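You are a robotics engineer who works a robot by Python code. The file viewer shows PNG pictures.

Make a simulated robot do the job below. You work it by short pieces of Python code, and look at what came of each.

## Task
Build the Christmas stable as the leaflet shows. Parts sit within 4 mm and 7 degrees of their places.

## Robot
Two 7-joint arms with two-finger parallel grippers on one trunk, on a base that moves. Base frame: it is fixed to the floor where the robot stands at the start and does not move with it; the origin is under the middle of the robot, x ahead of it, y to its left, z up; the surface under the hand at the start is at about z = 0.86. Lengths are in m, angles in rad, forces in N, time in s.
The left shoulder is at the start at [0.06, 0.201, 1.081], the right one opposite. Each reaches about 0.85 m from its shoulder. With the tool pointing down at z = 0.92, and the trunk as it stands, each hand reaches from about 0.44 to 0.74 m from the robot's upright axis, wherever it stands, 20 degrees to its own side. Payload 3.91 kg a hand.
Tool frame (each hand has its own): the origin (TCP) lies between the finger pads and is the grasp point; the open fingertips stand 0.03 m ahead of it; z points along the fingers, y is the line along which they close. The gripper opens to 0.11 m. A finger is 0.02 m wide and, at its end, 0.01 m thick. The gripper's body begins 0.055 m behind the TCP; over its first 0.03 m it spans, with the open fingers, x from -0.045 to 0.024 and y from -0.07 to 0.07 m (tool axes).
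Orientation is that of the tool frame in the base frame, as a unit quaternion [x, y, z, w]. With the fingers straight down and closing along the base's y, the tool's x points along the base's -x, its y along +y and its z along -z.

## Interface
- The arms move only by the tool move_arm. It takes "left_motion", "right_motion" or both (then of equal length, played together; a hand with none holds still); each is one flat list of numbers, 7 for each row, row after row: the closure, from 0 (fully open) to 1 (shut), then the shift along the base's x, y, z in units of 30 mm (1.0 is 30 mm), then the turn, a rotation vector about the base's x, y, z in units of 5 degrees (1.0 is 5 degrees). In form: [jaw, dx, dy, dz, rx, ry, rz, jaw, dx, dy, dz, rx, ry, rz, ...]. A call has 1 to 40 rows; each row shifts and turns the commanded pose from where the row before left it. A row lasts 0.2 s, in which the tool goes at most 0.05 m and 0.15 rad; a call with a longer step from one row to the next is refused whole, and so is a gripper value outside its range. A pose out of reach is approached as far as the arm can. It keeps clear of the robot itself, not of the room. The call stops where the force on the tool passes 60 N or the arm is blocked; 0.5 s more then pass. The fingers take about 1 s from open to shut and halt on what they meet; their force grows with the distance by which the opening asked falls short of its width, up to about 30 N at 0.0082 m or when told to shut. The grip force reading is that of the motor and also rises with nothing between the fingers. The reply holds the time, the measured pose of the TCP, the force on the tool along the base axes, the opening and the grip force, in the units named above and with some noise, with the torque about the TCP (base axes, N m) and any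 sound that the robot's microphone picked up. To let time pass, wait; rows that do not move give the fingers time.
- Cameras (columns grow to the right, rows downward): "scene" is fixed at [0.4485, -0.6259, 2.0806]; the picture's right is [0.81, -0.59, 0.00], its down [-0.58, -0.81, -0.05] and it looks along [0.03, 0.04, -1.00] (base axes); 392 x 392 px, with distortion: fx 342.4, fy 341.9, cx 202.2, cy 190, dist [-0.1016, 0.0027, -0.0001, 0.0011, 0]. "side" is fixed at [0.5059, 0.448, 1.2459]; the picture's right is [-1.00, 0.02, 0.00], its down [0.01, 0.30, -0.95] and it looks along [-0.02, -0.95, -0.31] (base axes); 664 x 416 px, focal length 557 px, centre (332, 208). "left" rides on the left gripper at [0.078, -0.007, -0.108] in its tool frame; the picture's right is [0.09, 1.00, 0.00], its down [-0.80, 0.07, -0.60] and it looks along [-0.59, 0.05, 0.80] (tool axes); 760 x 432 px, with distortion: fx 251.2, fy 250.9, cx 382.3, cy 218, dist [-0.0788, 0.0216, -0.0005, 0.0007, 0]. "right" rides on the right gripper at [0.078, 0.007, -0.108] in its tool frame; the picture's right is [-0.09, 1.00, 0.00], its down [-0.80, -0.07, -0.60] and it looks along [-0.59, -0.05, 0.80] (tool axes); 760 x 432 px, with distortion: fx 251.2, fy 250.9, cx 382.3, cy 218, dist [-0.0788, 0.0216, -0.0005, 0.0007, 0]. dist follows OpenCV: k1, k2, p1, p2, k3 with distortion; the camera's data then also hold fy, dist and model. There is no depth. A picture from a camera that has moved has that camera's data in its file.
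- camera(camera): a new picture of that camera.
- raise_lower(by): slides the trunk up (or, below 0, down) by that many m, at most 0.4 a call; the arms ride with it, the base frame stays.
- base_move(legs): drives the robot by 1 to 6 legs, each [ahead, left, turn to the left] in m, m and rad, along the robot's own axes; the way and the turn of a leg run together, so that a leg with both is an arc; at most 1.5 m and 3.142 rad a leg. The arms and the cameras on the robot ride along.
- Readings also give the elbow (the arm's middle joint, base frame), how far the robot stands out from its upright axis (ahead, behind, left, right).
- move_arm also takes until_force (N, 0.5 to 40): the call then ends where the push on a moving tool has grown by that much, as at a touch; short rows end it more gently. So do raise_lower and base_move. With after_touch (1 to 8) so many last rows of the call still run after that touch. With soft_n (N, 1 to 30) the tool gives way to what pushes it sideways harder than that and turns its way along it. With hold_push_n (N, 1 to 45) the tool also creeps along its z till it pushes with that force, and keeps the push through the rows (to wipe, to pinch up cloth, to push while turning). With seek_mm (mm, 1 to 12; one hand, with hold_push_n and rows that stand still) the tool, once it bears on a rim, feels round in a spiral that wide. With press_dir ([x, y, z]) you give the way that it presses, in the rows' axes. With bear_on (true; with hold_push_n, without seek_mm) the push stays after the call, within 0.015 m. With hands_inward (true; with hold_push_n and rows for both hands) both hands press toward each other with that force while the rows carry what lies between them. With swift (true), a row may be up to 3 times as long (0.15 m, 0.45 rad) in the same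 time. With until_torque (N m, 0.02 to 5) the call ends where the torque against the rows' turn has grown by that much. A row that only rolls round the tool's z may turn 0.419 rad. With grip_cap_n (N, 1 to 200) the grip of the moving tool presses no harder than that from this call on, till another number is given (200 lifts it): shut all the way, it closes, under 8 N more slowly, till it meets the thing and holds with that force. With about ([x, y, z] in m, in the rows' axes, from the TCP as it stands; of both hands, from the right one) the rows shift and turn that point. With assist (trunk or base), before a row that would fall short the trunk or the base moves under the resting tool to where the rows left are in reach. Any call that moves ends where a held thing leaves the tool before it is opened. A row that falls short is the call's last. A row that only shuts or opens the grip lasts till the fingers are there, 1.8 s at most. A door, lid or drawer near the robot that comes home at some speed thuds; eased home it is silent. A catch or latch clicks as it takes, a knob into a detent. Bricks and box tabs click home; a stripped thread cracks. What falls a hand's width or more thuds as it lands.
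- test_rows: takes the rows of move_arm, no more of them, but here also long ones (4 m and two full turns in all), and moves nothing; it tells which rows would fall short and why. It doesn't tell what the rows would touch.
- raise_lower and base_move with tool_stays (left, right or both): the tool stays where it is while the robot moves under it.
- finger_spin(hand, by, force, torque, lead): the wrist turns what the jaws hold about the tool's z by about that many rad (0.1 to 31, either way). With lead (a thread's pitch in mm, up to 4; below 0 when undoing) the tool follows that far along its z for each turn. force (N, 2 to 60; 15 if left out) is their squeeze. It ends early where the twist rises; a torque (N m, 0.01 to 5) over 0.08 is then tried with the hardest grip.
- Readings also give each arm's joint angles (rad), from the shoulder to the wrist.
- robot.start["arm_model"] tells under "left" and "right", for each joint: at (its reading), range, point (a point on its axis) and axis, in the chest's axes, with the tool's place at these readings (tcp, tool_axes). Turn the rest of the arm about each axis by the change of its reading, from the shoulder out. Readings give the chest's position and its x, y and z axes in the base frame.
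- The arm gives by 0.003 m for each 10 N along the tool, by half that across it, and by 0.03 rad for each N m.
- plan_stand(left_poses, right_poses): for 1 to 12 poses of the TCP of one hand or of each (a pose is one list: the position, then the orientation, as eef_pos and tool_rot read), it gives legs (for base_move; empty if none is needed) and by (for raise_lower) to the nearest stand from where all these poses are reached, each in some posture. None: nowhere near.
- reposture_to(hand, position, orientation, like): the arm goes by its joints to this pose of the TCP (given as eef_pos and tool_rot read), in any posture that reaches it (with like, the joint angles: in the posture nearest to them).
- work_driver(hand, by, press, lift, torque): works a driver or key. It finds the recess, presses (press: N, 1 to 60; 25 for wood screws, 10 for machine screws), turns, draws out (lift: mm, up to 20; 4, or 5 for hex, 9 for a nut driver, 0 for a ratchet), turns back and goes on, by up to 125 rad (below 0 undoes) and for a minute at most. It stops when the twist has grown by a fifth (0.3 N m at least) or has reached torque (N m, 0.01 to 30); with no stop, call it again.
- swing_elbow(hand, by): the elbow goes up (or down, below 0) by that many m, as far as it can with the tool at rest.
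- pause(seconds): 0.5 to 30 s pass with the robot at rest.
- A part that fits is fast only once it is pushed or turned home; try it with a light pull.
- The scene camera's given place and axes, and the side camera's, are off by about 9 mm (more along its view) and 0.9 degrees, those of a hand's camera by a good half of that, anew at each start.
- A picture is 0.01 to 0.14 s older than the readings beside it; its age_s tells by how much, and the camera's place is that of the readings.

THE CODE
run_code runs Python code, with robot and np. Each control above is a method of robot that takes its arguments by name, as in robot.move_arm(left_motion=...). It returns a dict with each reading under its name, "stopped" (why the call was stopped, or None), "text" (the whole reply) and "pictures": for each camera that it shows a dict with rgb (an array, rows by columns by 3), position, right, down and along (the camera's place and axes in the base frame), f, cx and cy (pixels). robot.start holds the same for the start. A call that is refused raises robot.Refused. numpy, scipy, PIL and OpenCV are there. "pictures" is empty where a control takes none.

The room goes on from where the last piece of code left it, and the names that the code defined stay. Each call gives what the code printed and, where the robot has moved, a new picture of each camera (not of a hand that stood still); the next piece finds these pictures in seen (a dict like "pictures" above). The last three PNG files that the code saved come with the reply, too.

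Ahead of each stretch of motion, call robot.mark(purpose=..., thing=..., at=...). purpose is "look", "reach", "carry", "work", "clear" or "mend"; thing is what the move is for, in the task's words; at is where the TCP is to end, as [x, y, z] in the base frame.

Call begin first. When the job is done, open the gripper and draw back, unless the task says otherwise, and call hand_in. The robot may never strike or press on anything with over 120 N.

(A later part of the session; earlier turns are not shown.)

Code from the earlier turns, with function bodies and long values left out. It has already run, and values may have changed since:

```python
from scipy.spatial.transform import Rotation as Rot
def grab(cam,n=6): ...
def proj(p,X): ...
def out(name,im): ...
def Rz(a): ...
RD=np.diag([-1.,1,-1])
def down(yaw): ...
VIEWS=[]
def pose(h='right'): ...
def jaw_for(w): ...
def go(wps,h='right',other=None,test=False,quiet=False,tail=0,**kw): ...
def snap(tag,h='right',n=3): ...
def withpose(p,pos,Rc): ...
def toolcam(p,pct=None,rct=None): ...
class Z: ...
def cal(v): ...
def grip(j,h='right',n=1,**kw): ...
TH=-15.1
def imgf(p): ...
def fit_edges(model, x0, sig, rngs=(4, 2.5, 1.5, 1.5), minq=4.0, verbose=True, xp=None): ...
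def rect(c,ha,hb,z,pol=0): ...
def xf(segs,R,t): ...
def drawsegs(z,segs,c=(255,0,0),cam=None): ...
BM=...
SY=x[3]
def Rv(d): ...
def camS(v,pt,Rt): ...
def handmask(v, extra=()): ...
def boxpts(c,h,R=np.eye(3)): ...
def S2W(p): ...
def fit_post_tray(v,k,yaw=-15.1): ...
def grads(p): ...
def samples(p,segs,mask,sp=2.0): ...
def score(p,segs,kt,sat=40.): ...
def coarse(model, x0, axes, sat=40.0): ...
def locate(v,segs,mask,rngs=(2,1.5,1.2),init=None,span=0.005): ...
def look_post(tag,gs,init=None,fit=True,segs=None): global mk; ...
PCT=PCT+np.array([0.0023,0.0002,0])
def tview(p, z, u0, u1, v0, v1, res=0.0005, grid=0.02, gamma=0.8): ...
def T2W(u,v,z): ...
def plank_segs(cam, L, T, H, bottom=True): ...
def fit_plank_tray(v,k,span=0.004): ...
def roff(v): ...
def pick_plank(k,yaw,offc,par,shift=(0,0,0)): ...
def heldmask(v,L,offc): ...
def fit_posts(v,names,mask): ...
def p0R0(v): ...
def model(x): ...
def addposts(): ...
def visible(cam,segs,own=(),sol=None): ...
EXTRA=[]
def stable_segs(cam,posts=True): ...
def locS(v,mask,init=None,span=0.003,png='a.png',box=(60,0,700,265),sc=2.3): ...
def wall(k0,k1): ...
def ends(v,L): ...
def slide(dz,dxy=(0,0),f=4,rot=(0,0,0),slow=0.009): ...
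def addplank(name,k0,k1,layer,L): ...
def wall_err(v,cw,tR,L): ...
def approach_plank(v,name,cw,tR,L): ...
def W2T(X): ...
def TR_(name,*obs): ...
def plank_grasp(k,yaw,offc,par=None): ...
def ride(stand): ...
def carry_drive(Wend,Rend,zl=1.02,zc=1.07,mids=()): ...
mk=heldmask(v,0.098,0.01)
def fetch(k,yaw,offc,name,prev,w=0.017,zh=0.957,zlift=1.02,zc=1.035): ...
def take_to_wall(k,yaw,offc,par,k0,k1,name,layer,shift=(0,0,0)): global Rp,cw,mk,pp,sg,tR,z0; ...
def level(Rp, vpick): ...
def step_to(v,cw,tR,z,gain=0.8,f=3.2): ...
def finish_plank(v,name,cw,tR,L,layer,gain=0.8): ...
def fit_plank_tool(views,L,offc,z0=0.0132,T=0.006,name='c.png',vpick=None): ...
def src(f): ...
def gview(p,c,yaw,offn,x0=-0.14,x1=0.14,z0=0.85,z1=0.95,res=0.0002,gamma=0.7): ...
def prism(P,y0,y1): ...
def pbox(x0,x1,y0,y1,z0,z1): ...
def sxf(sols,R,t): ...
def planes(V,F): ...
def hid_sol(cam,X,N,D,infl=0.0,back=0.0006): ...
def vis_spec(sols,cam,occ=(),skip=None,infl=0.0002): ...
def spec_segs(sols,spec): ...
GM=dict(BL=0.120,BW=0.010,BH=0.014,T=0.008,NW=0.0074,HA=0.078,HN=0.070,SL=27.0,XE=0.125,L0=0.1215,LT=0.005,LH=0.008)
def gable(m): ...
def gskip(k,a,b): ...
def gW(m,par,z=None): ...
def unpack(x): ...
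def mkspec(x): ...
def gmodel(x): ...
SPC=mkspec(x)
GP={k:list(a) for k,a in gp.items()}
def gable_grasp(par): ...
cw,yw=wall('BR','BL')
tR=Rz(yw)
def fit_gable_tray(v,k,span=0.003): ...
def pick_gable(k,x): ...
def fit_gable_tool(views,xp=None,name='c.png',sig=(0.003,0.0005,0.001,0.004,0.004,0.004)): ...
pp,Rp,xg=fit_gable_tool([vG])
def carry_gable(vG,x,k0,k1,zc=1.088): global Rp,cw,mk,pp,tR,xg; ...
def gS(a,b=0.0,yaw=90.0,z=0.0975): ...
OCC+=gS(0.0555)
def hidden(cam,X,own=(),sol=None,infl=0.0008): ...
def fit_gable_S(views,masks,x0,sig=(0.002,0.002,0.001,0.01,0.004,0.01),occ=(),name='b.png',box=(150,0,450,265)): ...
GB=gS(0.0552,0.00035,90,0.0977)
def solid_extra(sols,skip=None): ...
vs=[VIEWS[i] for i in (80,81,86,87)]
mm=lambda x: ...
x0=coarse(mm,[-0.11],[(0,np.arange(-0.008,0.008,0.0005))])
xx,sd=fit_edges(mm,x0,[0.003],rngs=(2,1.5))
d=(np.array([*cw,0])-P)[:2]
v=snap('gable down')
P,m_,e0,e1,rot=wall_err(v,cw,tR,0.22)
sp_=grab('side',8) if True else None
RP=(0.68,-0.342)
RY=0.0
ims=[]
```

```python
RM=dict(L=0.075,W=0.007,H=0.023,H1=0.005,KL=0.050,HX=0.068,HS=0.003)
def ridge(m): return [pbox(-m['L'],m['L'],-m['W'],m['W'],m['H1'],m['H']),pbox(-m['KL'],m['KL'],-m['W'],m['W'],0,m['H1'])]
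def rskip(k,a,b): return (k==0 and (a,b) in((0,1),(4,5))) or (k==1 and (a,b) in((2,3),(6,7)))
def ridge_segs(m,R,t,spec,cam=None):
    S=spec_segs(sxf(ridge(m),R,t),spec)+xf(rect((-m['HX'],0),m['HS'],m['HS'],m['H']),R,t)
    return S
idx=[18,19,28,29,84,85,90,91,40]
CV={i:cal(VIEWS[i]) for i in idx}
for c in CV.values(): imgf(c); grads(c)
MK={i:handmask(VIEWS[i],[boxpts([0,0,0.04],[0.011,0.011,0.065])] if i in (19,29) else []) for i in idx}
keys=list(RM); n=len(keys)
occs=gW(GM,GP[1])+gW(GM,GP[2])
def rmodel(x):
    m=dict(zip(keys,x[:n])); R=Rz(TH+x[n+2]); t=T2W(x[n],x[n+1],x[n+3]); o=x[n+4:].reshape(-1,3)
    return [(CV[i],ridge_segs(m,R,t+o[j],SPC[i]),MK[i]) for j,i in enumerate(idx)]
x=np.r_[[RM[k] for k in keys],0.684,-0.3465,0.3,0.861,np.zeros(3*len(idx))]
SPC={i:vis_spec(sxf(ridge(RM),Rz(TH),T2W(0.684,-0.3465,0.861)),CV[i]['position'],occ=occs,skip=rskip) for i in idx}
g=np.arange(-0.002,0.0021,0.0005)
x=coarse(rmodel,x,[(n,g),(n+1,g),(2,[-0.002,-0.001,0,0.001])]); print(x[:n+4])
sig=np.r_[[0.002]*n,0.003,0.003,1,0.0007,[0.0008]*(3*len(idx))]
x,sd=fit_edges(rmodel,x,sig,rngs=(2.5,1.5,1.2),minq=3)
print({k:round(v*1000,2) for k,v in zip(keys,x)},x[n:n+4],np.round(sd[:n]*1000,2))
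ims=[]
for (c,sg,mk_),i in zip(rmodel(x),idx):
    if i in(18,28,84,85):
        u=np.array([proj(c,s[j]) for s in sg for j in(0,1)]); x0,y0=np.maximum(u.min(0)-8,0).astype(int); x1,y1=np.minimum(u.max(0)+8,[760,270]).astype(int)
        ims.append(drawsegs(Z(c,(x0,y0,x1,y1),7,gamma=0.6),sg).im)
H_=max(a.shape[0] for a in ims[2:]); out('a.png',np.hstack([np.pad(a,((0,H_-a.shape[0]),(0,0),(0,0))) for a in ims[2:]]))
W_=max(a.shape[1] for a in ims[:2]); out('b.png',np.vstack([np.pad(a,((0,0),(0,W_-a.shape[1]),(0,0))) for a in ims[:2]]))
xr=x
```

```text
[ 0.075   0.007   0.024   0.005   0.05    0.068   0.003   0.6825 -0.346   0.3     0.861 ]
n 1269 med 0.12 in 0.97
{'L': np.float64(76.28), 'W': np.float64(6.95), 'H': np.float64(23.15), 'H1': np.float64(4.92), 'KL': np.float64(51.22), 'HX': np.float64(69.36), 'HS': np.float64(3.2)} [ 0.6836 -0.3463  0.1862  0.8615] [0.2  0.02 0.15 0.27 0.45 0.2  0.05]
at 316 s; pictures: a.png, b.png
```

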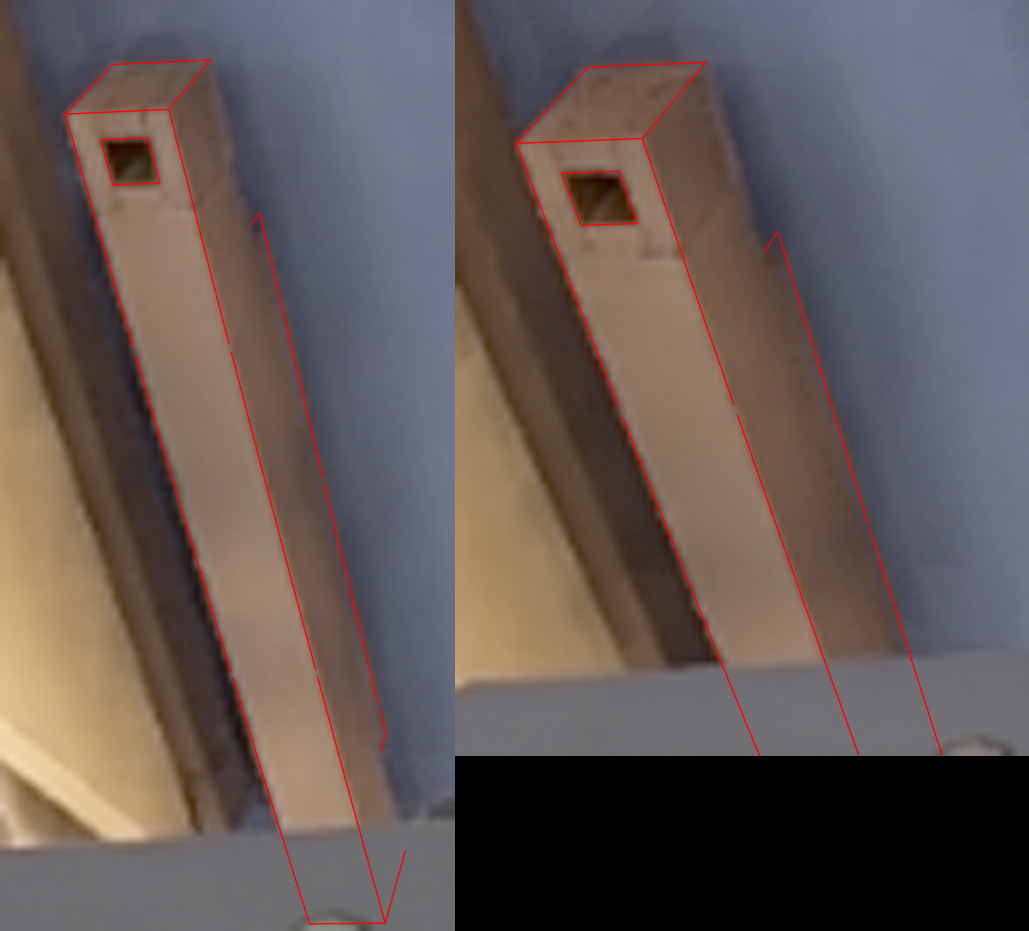

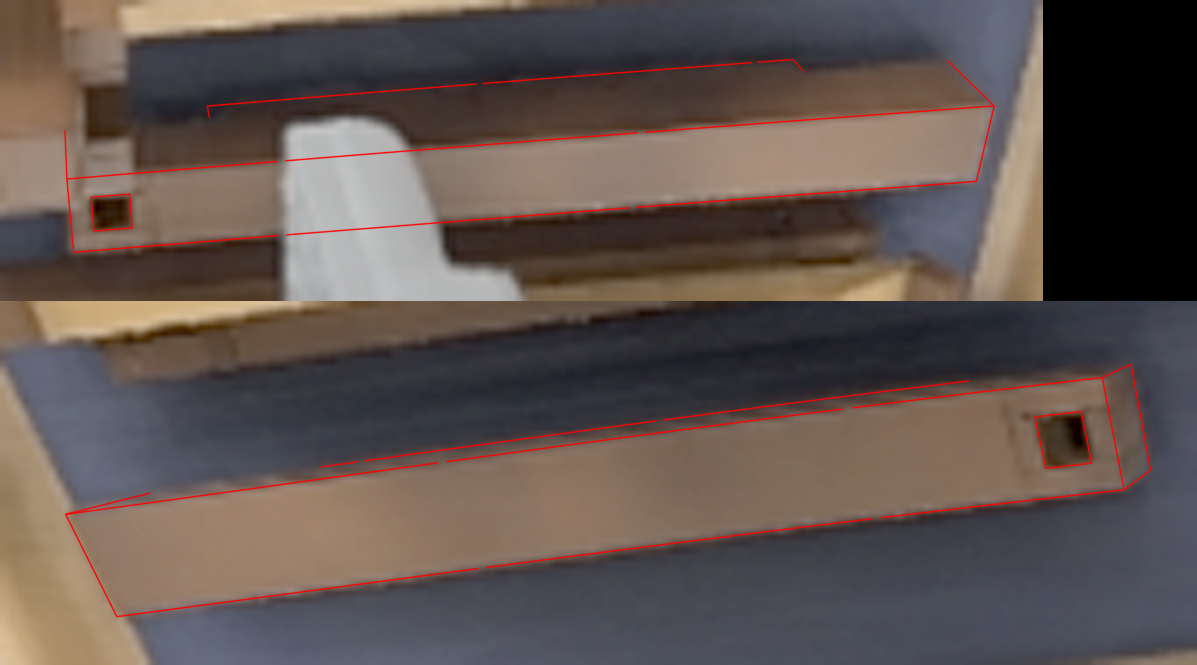

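```python
o=xr[n+4:].reshape(-1,3); ims=[]
for i in (18,19,84,85,12,14,33,34,69):
    c=cal(VIEWS[i]); oo=o[idx.index(i)] if i in idx else np.zeros(3)
    c=withpose(c,c['position']-oo,np.array([c['right'],c['down'],c['along']]))
    ims.append(gview(c,xr[n:n+2],xr[n+2],0.007,x0=-0.085,x1=0.085,z0=0.857,z1=0.876,res=0.00011,gamma=0.5))
out('b.png',np.vstack(ims))
```

```text
at 316 s; pictures: b.png
```

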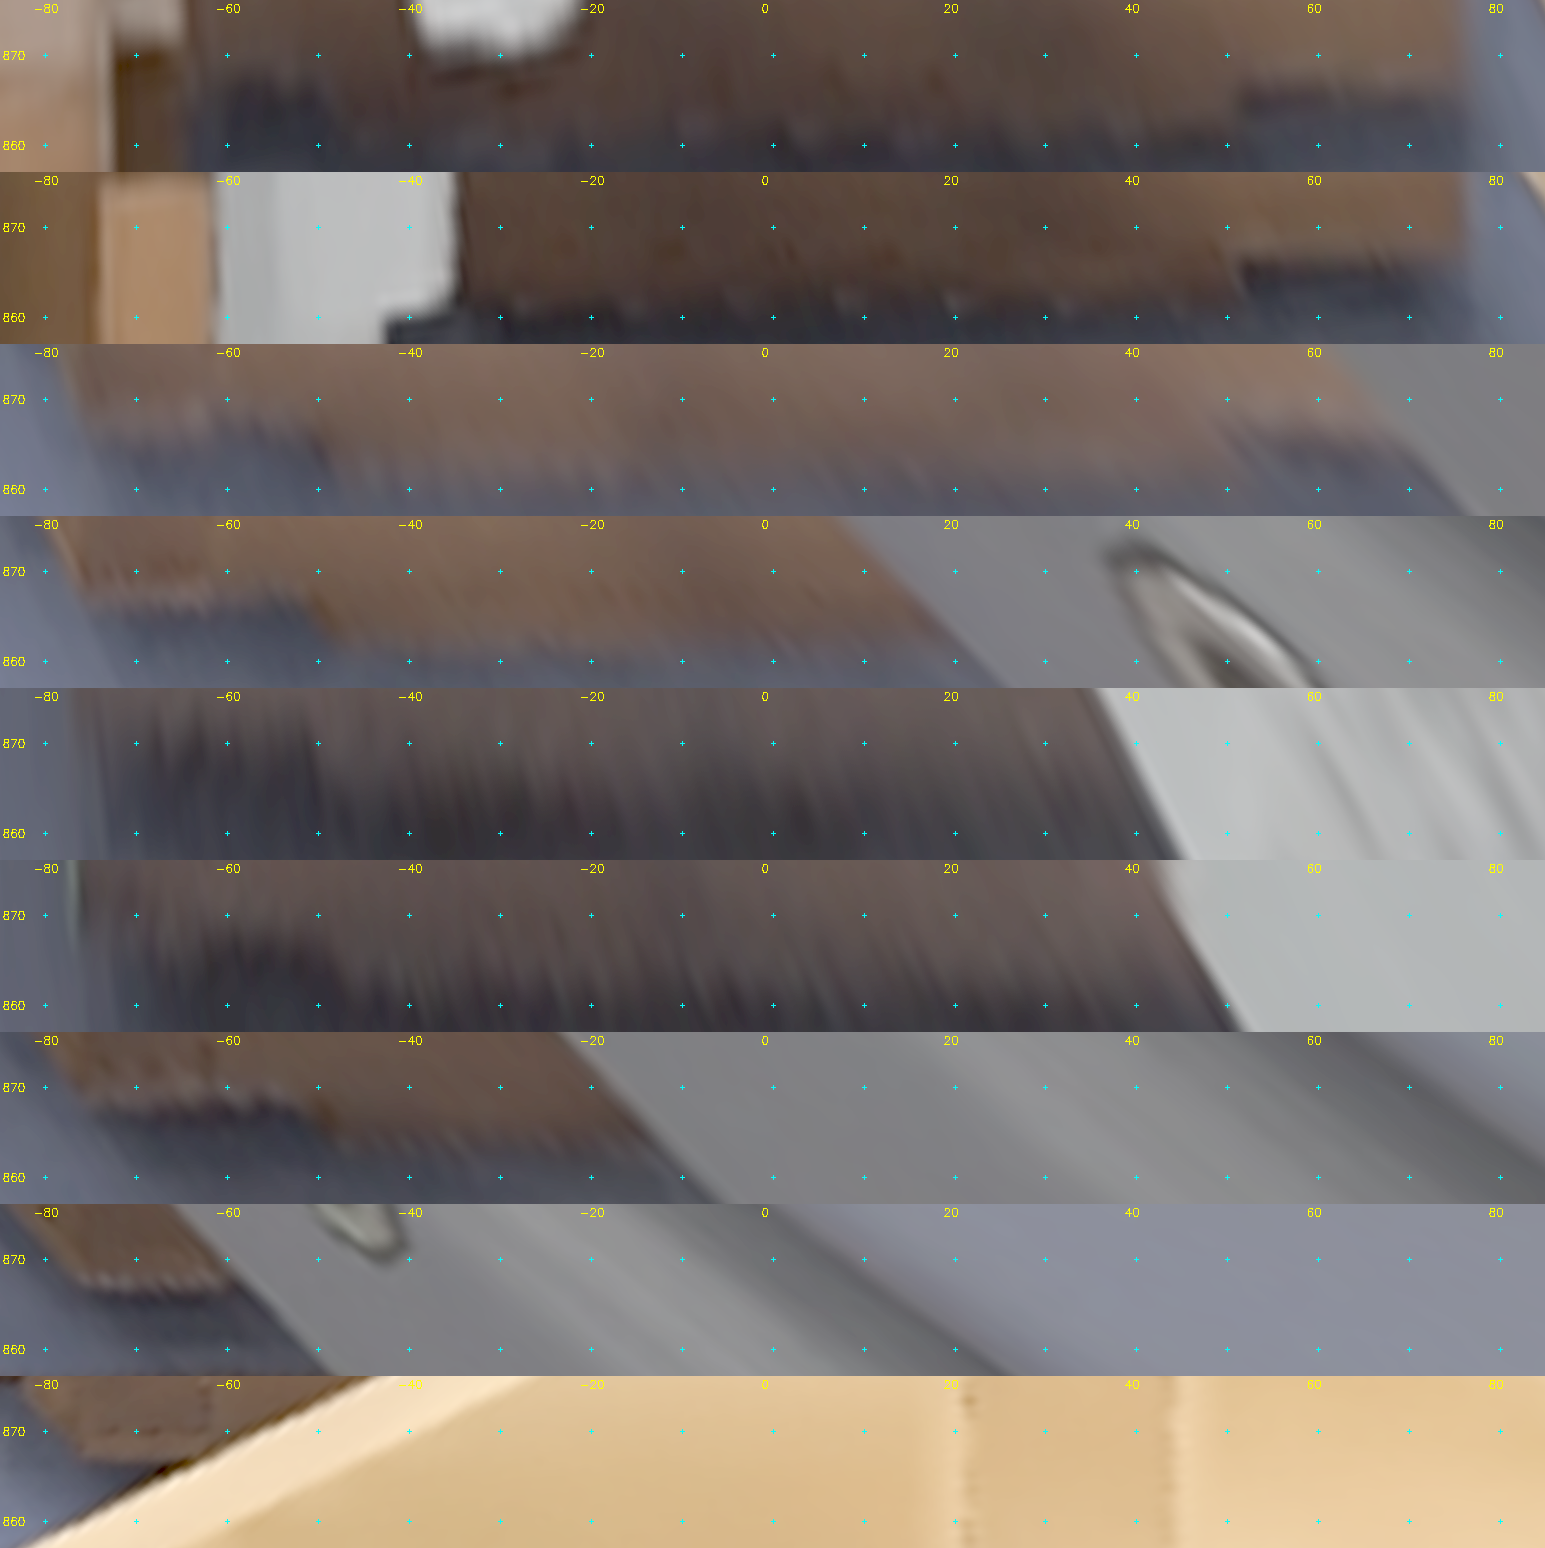

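```python
RM=dict(LN=0.0777,LF=0.0749,W=0.007,H=0.0231,H1=0.005,KL=0.0501,HX=0.0707,HS=0.0032)
def ridge(m): return [pbox(-m['LN'],m['LF'],-m['W'],m['W'],m['H1'],m['H']),pbox(-m['KL'],m['KL'],-m['W'],m['W'],0,m['H1'])]
RPAR=[0.685,-0.3463,0.19,0.8615]; RZ=0.0385
def ridge_grasp(x): return T2W(x[0],x[1],x[3]+RZ),down(TH+x[2])
p,R=pose(); g,Rg=ridge_grasp(RPAR)
wp=[([p[0],p[1],1.108],None,None),([p[0]+0.004,p[1]+0.05,1.11],None,None),([g[0]-0.01,g[1]-0.08,1.04],Rv(Rot.from_matrix(Rg@R.T).as_rotvec()*0.9)@R,jaw_for(0.028)),([g[0],g[1],0.99],Rg,None),([g[0],g[1],0.945],Rg,None)]
t=go(wp,test=True); assert 'every row' in t['text']
Wr=S2W(np.array([0,0,0.24]))
go(wp+[(g,Rg,None),([g[0],g[1],1.1],Rg,None),(Wr,down(SY),None)],test=True,step=0.3,rstep=0.5,blend=0)
robot.mark(purpose='clear',thing='gable',at=[float(p[0]),float(p[1]),1.108])
grip(jaw_for(0.022))
vrel=snap('gable2 released')
robot.mark(purpose='reach',thing='ridge beam',at=[float(a) for a in g])
go(wp,step=0.045,blend=0.012,tail=2)
v=snap('above ridge')
def fit_ridge_tray(v):
    c=cal(v); imgf(c); grads(c); mk_=handmask(v)
    sp=vis_spec(sxf(ridge(RM),Rz(TH+RPAR[2]),T2W(RPAR[0],RPAR[1],RPAR[3])),c['position'],skip=rskip)
    mm=lambda x:[(c,ridge_segs(RM,Rz(TH+x[2]),T2W(x[0],x[1],x[3]),sp),mk_)]
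    g=np.arange(-0.003,0.0031,0.0005)
    x0=coarse(mm,RPAR,[(0,g),(1,g)])
    x,sd=fit_edges(mm,x0,[0.003,0.003,1.0,0.0006],rngs=(2,1.5,1.2),minq=3); print(x,sd)
    drawsegs(Z(c,(290,0,490,265),4.5,gamma=0.7),mm(x)[0][1]).save('a.png')
    return x
x=fit_ridge_tray(v)
```

```text
20 rows: every row is in reach
9 rows: every row is in reach
right t 316.9 stop None pos [ 0.4536 -0.9937  1.0516] yaw 77.18 tilt [0.09 0.07] F [-0.16, -0.32, 0.36] T [-0.01, 0.03, -0.04] w 0.0228 g 0.2
   >> right joints allow a turn about the tool's z of: [5.585, -1.396]
view 95 gable2 released cam in tool [ 0.0772  0.007  -0.1086]
right t 322.1 stop None pos [ 0.5696 -0.511   0.9449] yaw -15.06 tilt [-0.11  0.02] F [-0.36, 0.17, -0.15] T [0.01, 0.02, -0.02] w 0.0273 g 0.1
   >> right joints allow a turn about the tool's z of: [2.618, -4.189]
view 96 above ridge cam in tool [ 0.0766  0.0043 -0.1087]
n 224 med 0.13 in 0.95
[ 0.6854 -0.3461  0.1439  0.8617] [0.0001 0.     0.0402 0.0005]
at 322 s; pictures: scene, right, side, a.png
```

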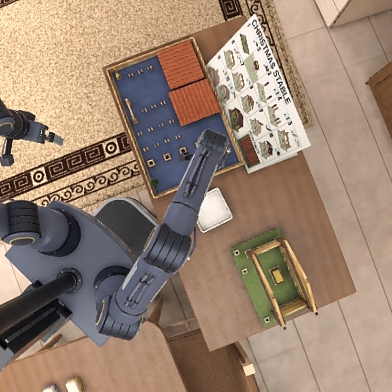

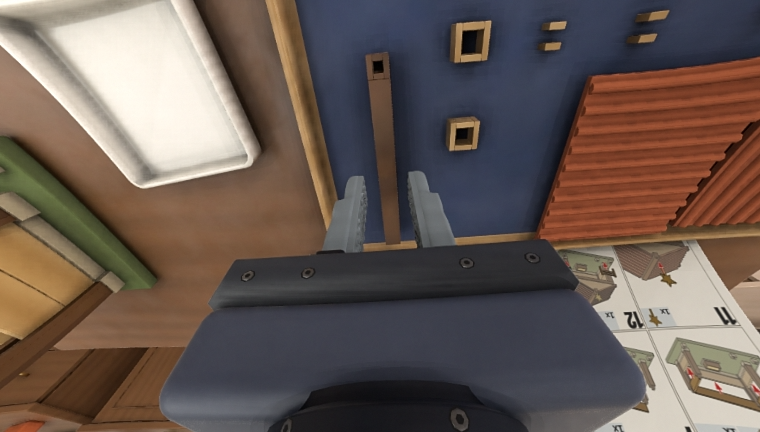

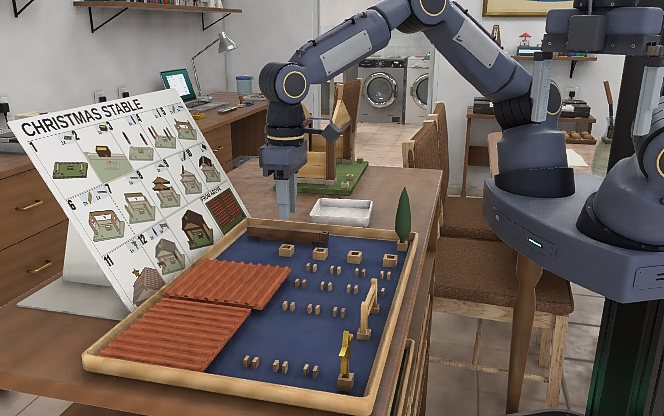

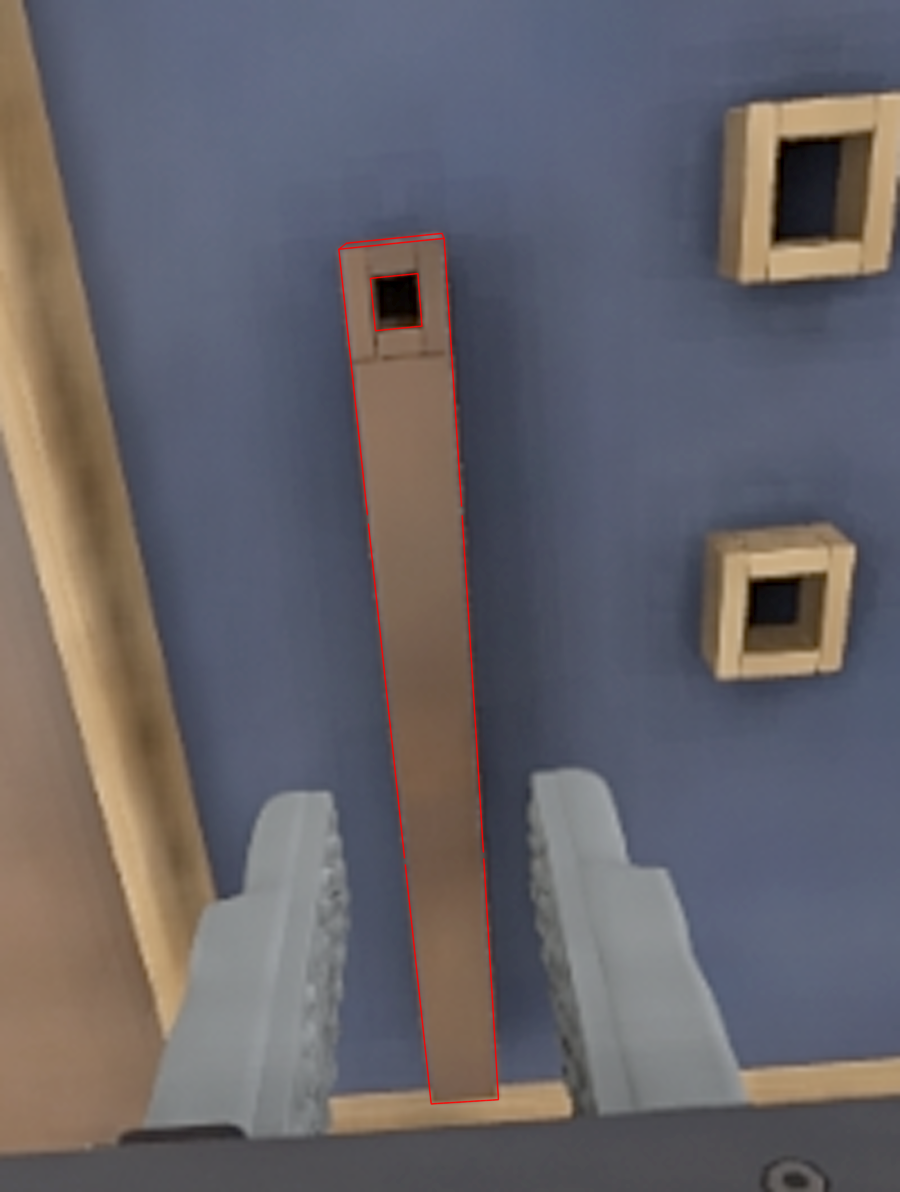

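```python
mk95=handmask(vrel,[V for V,F in sxf(gable(GM),Rp,pp)]); locS(vrel,mk95,png=None)
xf_=fit_gable_S([vrel],[handmask(vrel)],[-0.055,0,0.0977,0,0,0],sig=(0.002,0.002,0.0005,0.004,0.002,0.01),name='b.png',box=(300,0,450,265))
GF=gS(xf_[0],xf_[1],90+np.degrees(xf_[5]),0.0977); OCC[:]=GB+GF; EXTRA.append(solid_extra(GF,gskip))
g,Rg=ridge_grasp(x); o,dR=roff(v); g=g+o; Rg=dR@Rg
r=go([(g+[0,0,0.022],Rg,None),(g,Rg,None)],step=0.015,blend=0.008,tail=1)
assert abs(r['right_wrist_force'][2])<3
r=grip(1.0); vG=snap('ridge gripped'); assert abs(vG['w']-0.0135)<0.0012
def fit_ridge_tool(views,xp,sig=(0.003,0.0005,0.0003,0.004,0.003,0.004),name='c.png'):
    sp=vis_spec(sxf(ridge(RM),RD,np.array(xp[:3])),PCT,skip=rskip); m=handmask(views[0])
    for q in views: imgf(q); grads(q)
    mm=lambda x:[(toolcam(q),ridge_segs(RM,Rv(x[3:6])@RD,x[:3],sp),m) for q in views]
    x0=coarse(mm,xp,[(0,np.arange(-0.003,0.0031,0.0003)),(1,np.arange(-0.001,0.0011,0.00025))])
    x,sd=fit_edges(mm,x0,sig,minq=3,rngs=(1.5,1.2,1.2),xp=xp)
    print('ridge bottom mid',x[:3]*1000,'rot',np.degrees(x[3:6]),'sd',np.round(sd[:3]*1000,2),np.round(np.degrees(sd[3:]),2))
    out(name,np.hstack([drawsegs(Z(toolcam(q),(345,30,420,255),5,gamma=0.7),mm(x)[0][1],(0,255,255)).im for q in views]))
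    return x[:3],Rv(x[3:6])@RD
c=cal(vG); up=c['R'].T@np.array([0,0,1.]); xpr=np.array([0,0,c['tcp'][2]-x[3],0,-up[0]*0.7,0])
pp,Rp=fit_ridge_tool([vG],xpr)
cw=np.array([(0.0552+xf_[0])/2,(0.00035+xf_[1])/2]); tR=Rz(np.degrees(np.arctan2(0.00035-xf_[1],0.11))); print(cw)
Rn=tR@Rp.T; W=S2W(np.array([*cw,0.188])-Rn@pp); RW=Rz(SY)@Rn; p,R=pose(); zc=1.124
wp=[(p+[0,0,0.04],None,None),([p[0]-0.01,p[1]-0.04,1.03],None,None),([W[0]+0.03,W[1]+0.2,zc],RW,None),([W[0],W[1],zc],RW,None),(W,RW,None)]
t=go(wp,test=True); assert 'every row' in t['text']
robot.mark(purpose='carry',thing='ridge beam',at=[float(W[0]),float(W[1]),float(W[2]-0.0266)])
go(wp,step=0.04,blend=0.015,tail=3)
v=snap('ridge high')
pp,Rp=fit_ridge_tool([vG,v],xpr)
mk=handmask(v,[V for V,F in sxf(ridge(RM),Rp,pp)])
locS(v,mk,span=0.004); wall_err(v,cw,tR,0.11)
```

```text
n 862 med 0.17 in 0.98
tool in S [-54.4139 -29.6014 167.4401] yaw 90.14 tilt [0.1689 0.3332] corr [-0.5 -0.5  1.2] [0.05 0.25 0.13] sd [0.14 0.1  0.1 ]
n 374 med 0.13 in 0.96
gable in S [-54.99   0.    97.48] [-0.11  0.03  0.14] sd [0.07 0.08 0.36] [0.2  0.05 0.03]
right t 323.7 stop None pos [ 0.5719 -0.5117  0.9013] yaw -15.06 tilt [ 0.1  -0.13] F [-0.1, -0.2, 0.3] T [-0.02, -0.01, 0.02] w 0.0273 g 0.0
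   >> right joints allow a turn about the tool's z of: [2.618, -4.189]
right t 324.7 stop None pos [ 0.5723 -0.5126  0.9007] yaw -15.06 tilt [ 0.1  -0.13] F [-0.06, 0.16, 0.16] T [0.0, 0.0, -0.01] w 0.0132 g 29.9
   >> right joints allow a turn about the tool's z of: [2.618, -4.189]
view 97 ridge gripped cam in tool [ 0.079   0.0052 -0.109 ]
n 154 med 0.15 in 0.95
ridge bottom mid [ 0.6497  0.1489 39.512 ] rot [ 0.0188  0.0822 -0.1153] sd [0.07 0.12 0.26] [0.22 0.14 0.08]
[0.0001 0.0002]
17 rows: every row is in reach
right t 329.4 stop None pos [ 0.5144 -0.9787  1.1135] yaw -12.63 tilt [-0.11  0.01] F [0.09, 0.02, -0.36] T [-0.02, -0.01, 0.0] w 0.0132 g 30.0
   >> right joints allow a turn about the tool's z of: [3.665, -2.967]
view 98 ridge high cam in tool [ 0.0783  0.0063 -0.1085]
n 312 med 0.17 in 0.92
ridge bottom mid [ 0.6241  0.123  39.5601] rot [ 0.0275 -0.0219 -0.1076] sd [0.06 0.11 0.24] [0.22 0.13 0.06]
n 1549 med 0.19 in 0.95
tool in S [  0.4241  -1.4188 228.68  ] yaw 0.36 tilt [ 0.0576 -0.0721] corr [-1.4  0.4  0.6] [ 0.29 -0.02  0.1 ] sd [0.04 0.12 0.06]
  along -0.26  lateral near -1.72 far -1.16  z near 189.0 far 189.2  rot [ 0.03 -0.09  0.29]
at 329 s; pictures: scene, right, side, b.png, c.png, a.png
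```

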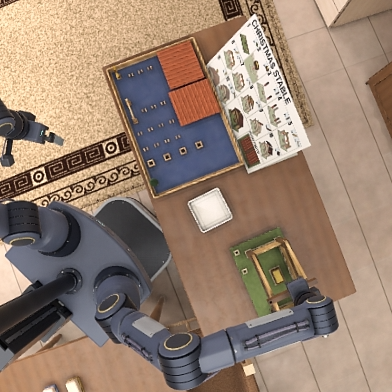

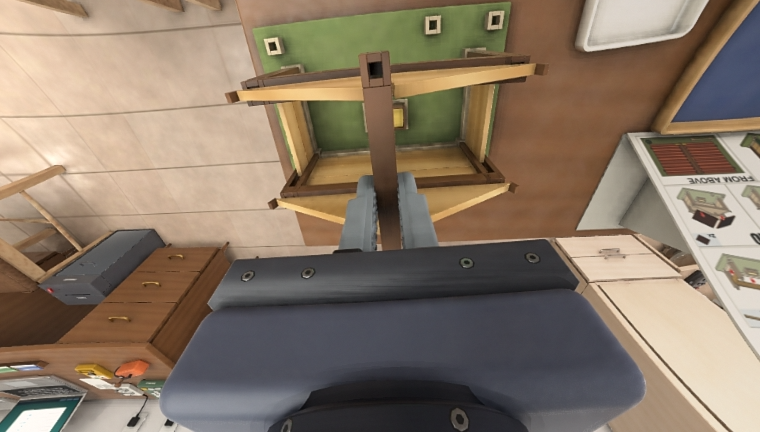

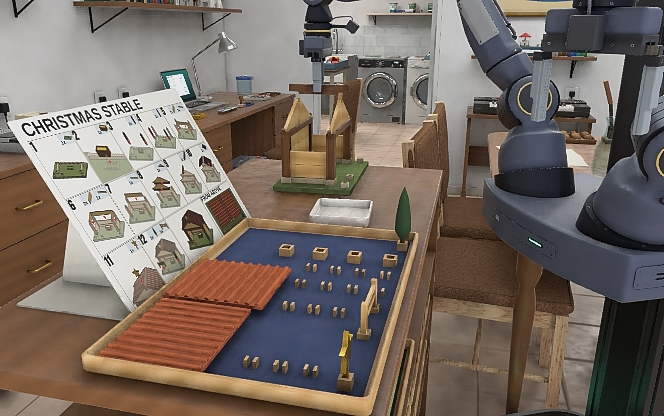

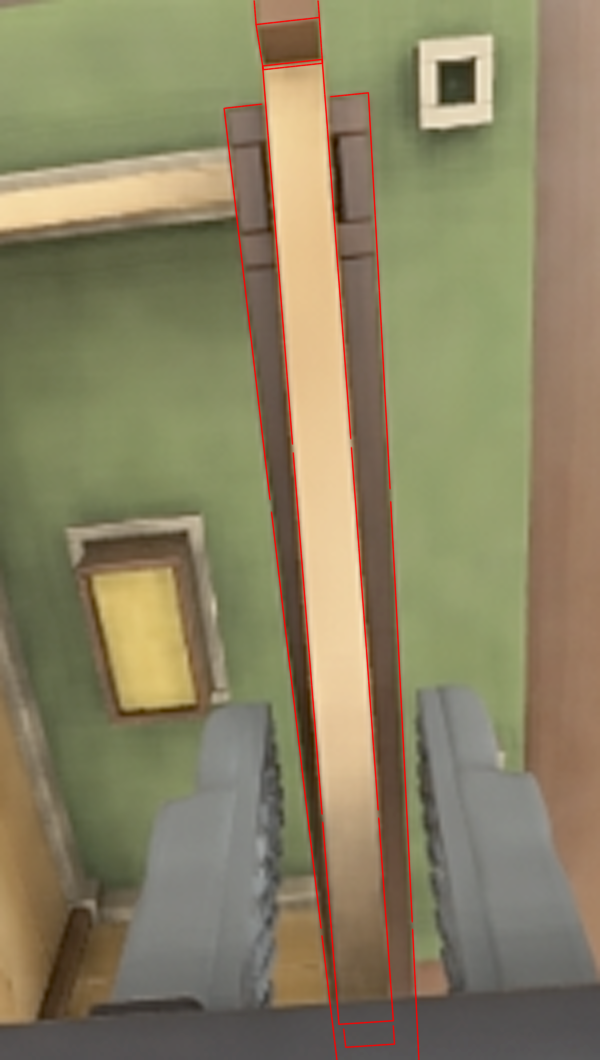

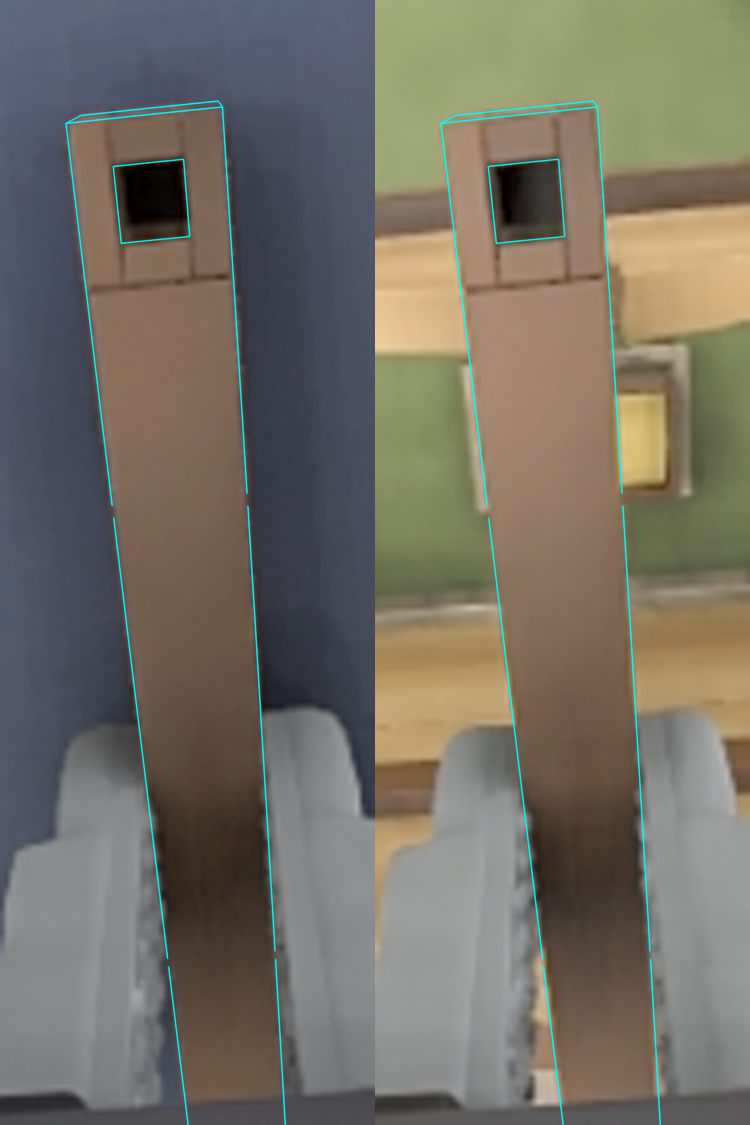

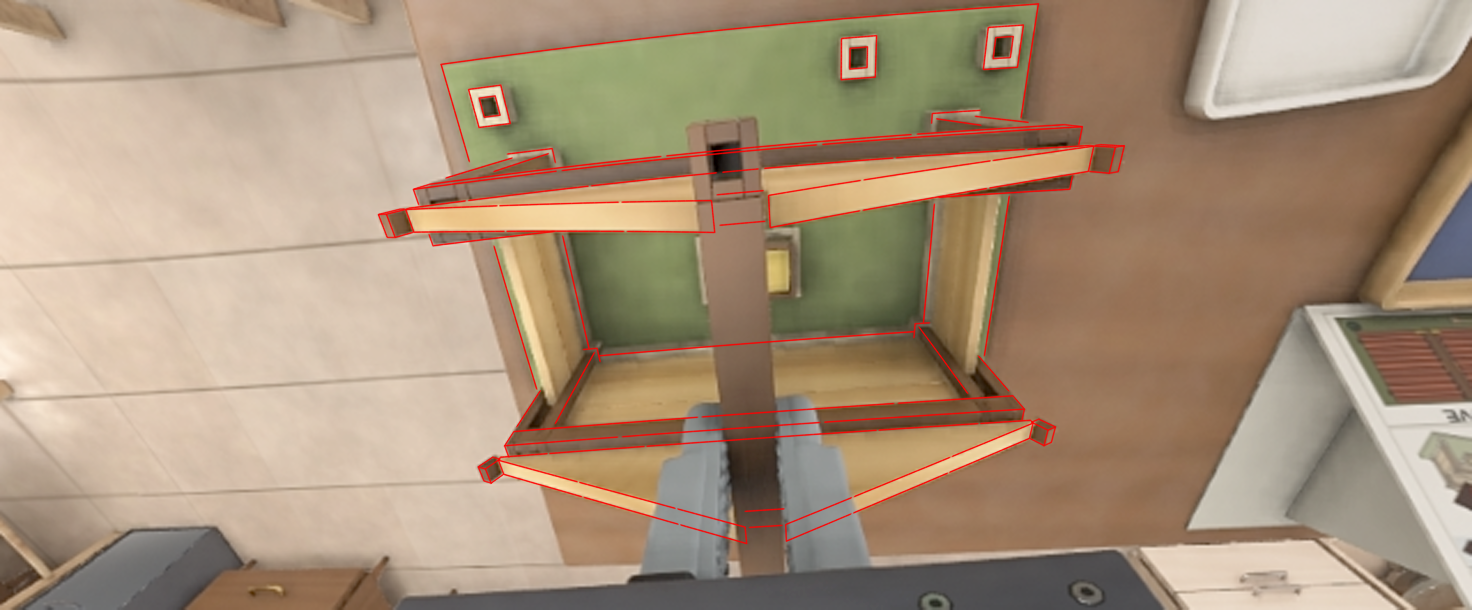

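```python
r=step_to(v,cw,tR,0.1755,gain=0.9)
v=snap('ridge hover'); locS(v,mk); P,m_,e0,e1,rot=wall_err(v,cw,tR,0.11)
Z(robot.camera(camera='side')['pictures']['side'],(270,60,370,130),10).save('c.png')
Z(v,(340,40,420,130),9,gamma=0.7).save('b.png')
```

```text
right t 330.9 stop None pos [ 0.5142 -0.9755  1.0995] yaw -12.63 tilt [-0.1   0.13] F [0.2, 0.3, -0.1] T [0.03, 0.0, -0.01] w 0.0132 g 29.8
   >> right joints allow a turn about the tool's z of: [3.665, -2.967]
view 99 ridge hover cam in tool [ 0.0781  0.0052 -0.1079]
n 1548 med 0.19 in 0.93
tool in S [ -0.0099   0.1761 214.3236] yaw 0.36 tilt [-0.0114 -0.0537] corr [-1.1 -0.5  0.6] [ 0.17 -0.1   0.08] sd [0.03 0.13 0.06]
  along -0.70  lateral near -0.16 far 0.39  z near 174.7 far 174.8  rot [-0.04 -0.08  0.28]
at 331 s; pictures: scene, right, side, a.png, c.png, b.png
```

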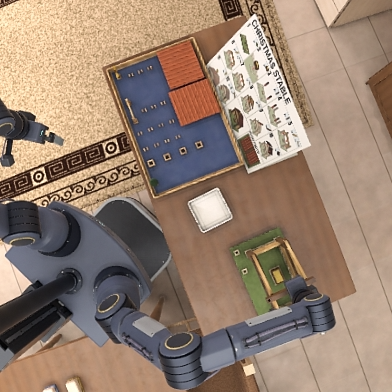

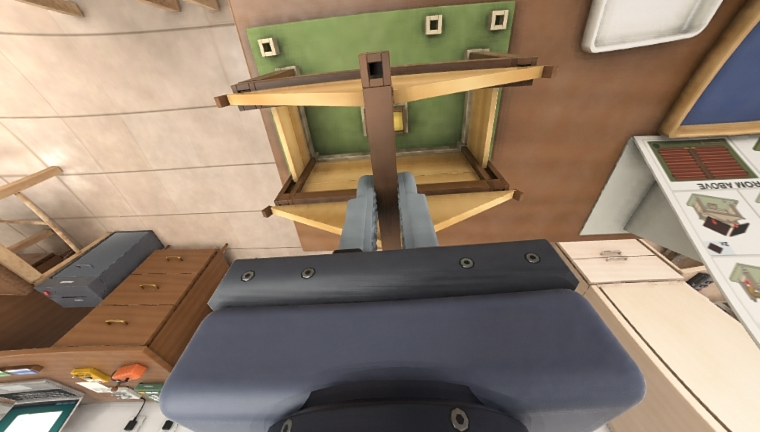

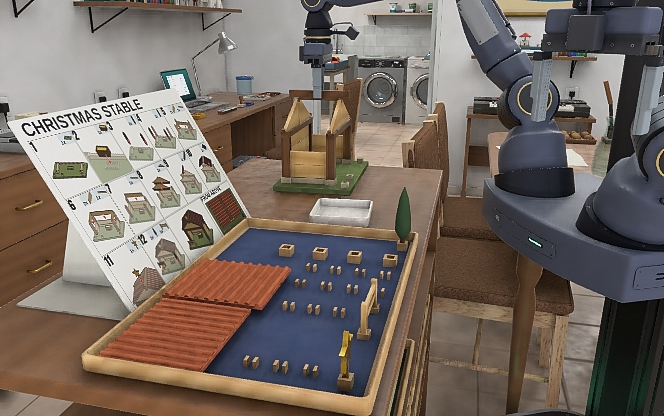

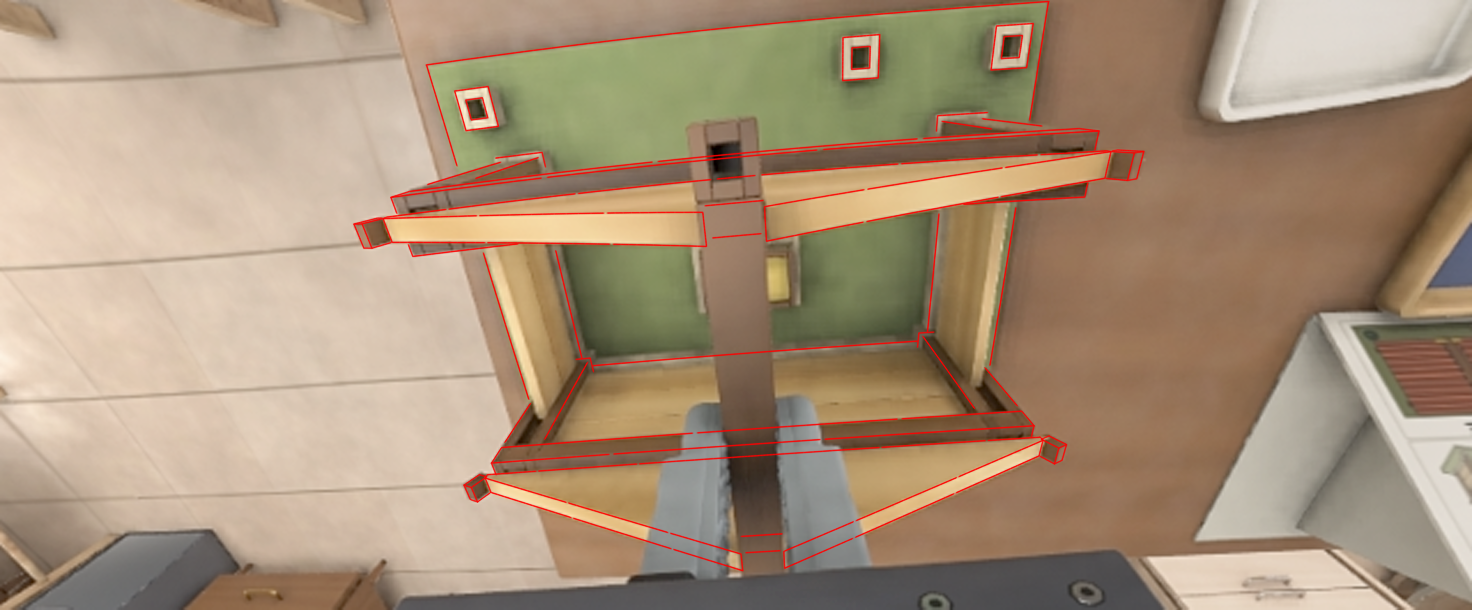

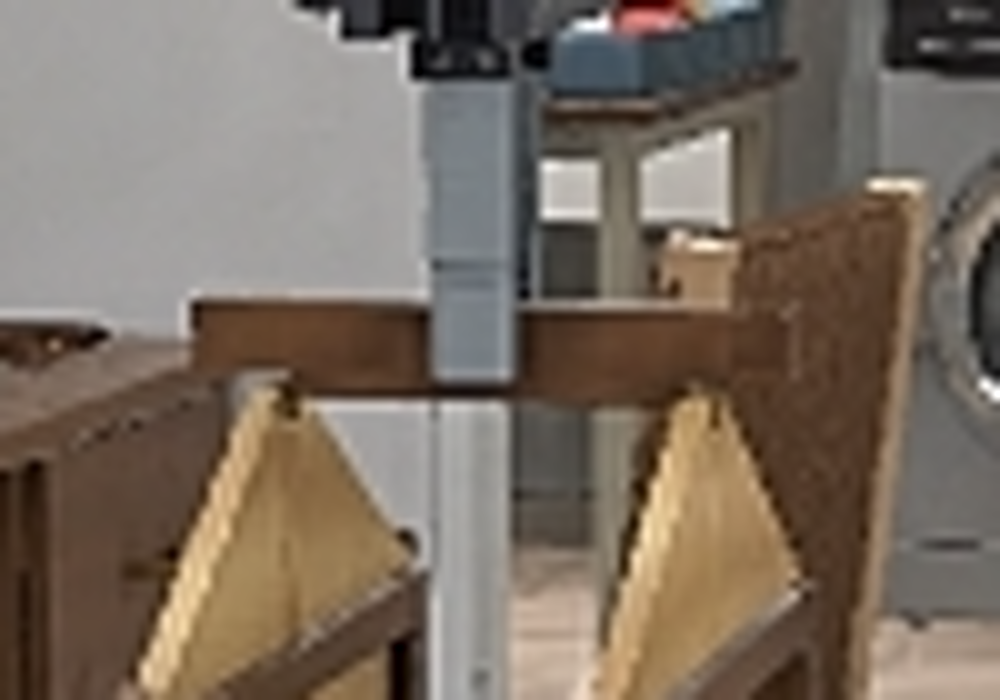

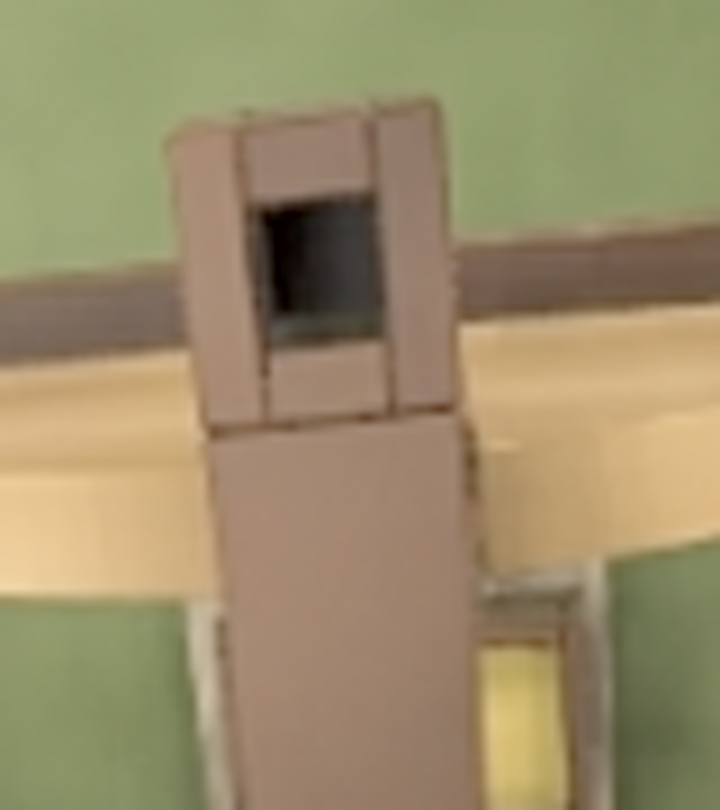

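```python
d=(np.array([*cw,0])-P)[:2]; print(d)
slide(P[2]-0.1614+0.003,d*0.9,rot=(0,0,0),slow=0.014,f=4)
v=snap('ridge down'); locS(v,mk); P,m_,e0,e1,rot=wall_err(v,cw,tR,0.11)
Z(robot.camera(camera='side')['pictures']['side'],(270,60,370,130),10).save('c.png')
Z(v,(340,40,420,130),9,gamma=0.7).save('b.png')
```

```text
[ 0.0007 -0.0001]
right t 332.5 stop stopped in row 5 (right hand): the force on the tool changed by as much as was asked; the commanded pose now lies on the row's line, as far along as the tool got pos [ 0.5142 -0.9753  1.0959] yaw -12.52 tilt [-0.15 -0.33] F [-0.1, 0.5, -0.2] T [-0.03, 0.0, -0.02] w 0.0132 g 30.1
   >> right joints allow a turn about the tool's z of: [3.665, -2.967]
   >> stopped in row 5 (right hand): the force on the tool changed by as much as was asked; the commanded pose now lies on the row's line, as far along as the tool got
sank 3.6 mm
view 100 ridge down cam in tool [ 0.0775  0.0058 -0.1078]
n 1577 med 0.18 in 0.94
tool in S [  0.6262   0.641  210.4993] yaw 0.38 tilt [ 0.0268 -0.4743] corr [-0.7 -0.5  0.4] [ 0.16 -0.04  0.04] sd [0.03 0.12 0.05]
  along 0.22  lateral near 0.30 far 0.90  z near 170.5 far 171.4  rot [-0.   -0.5   0.31]
at 332 s; pictures: scene, right, side, a.png, c.png, b.png
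```

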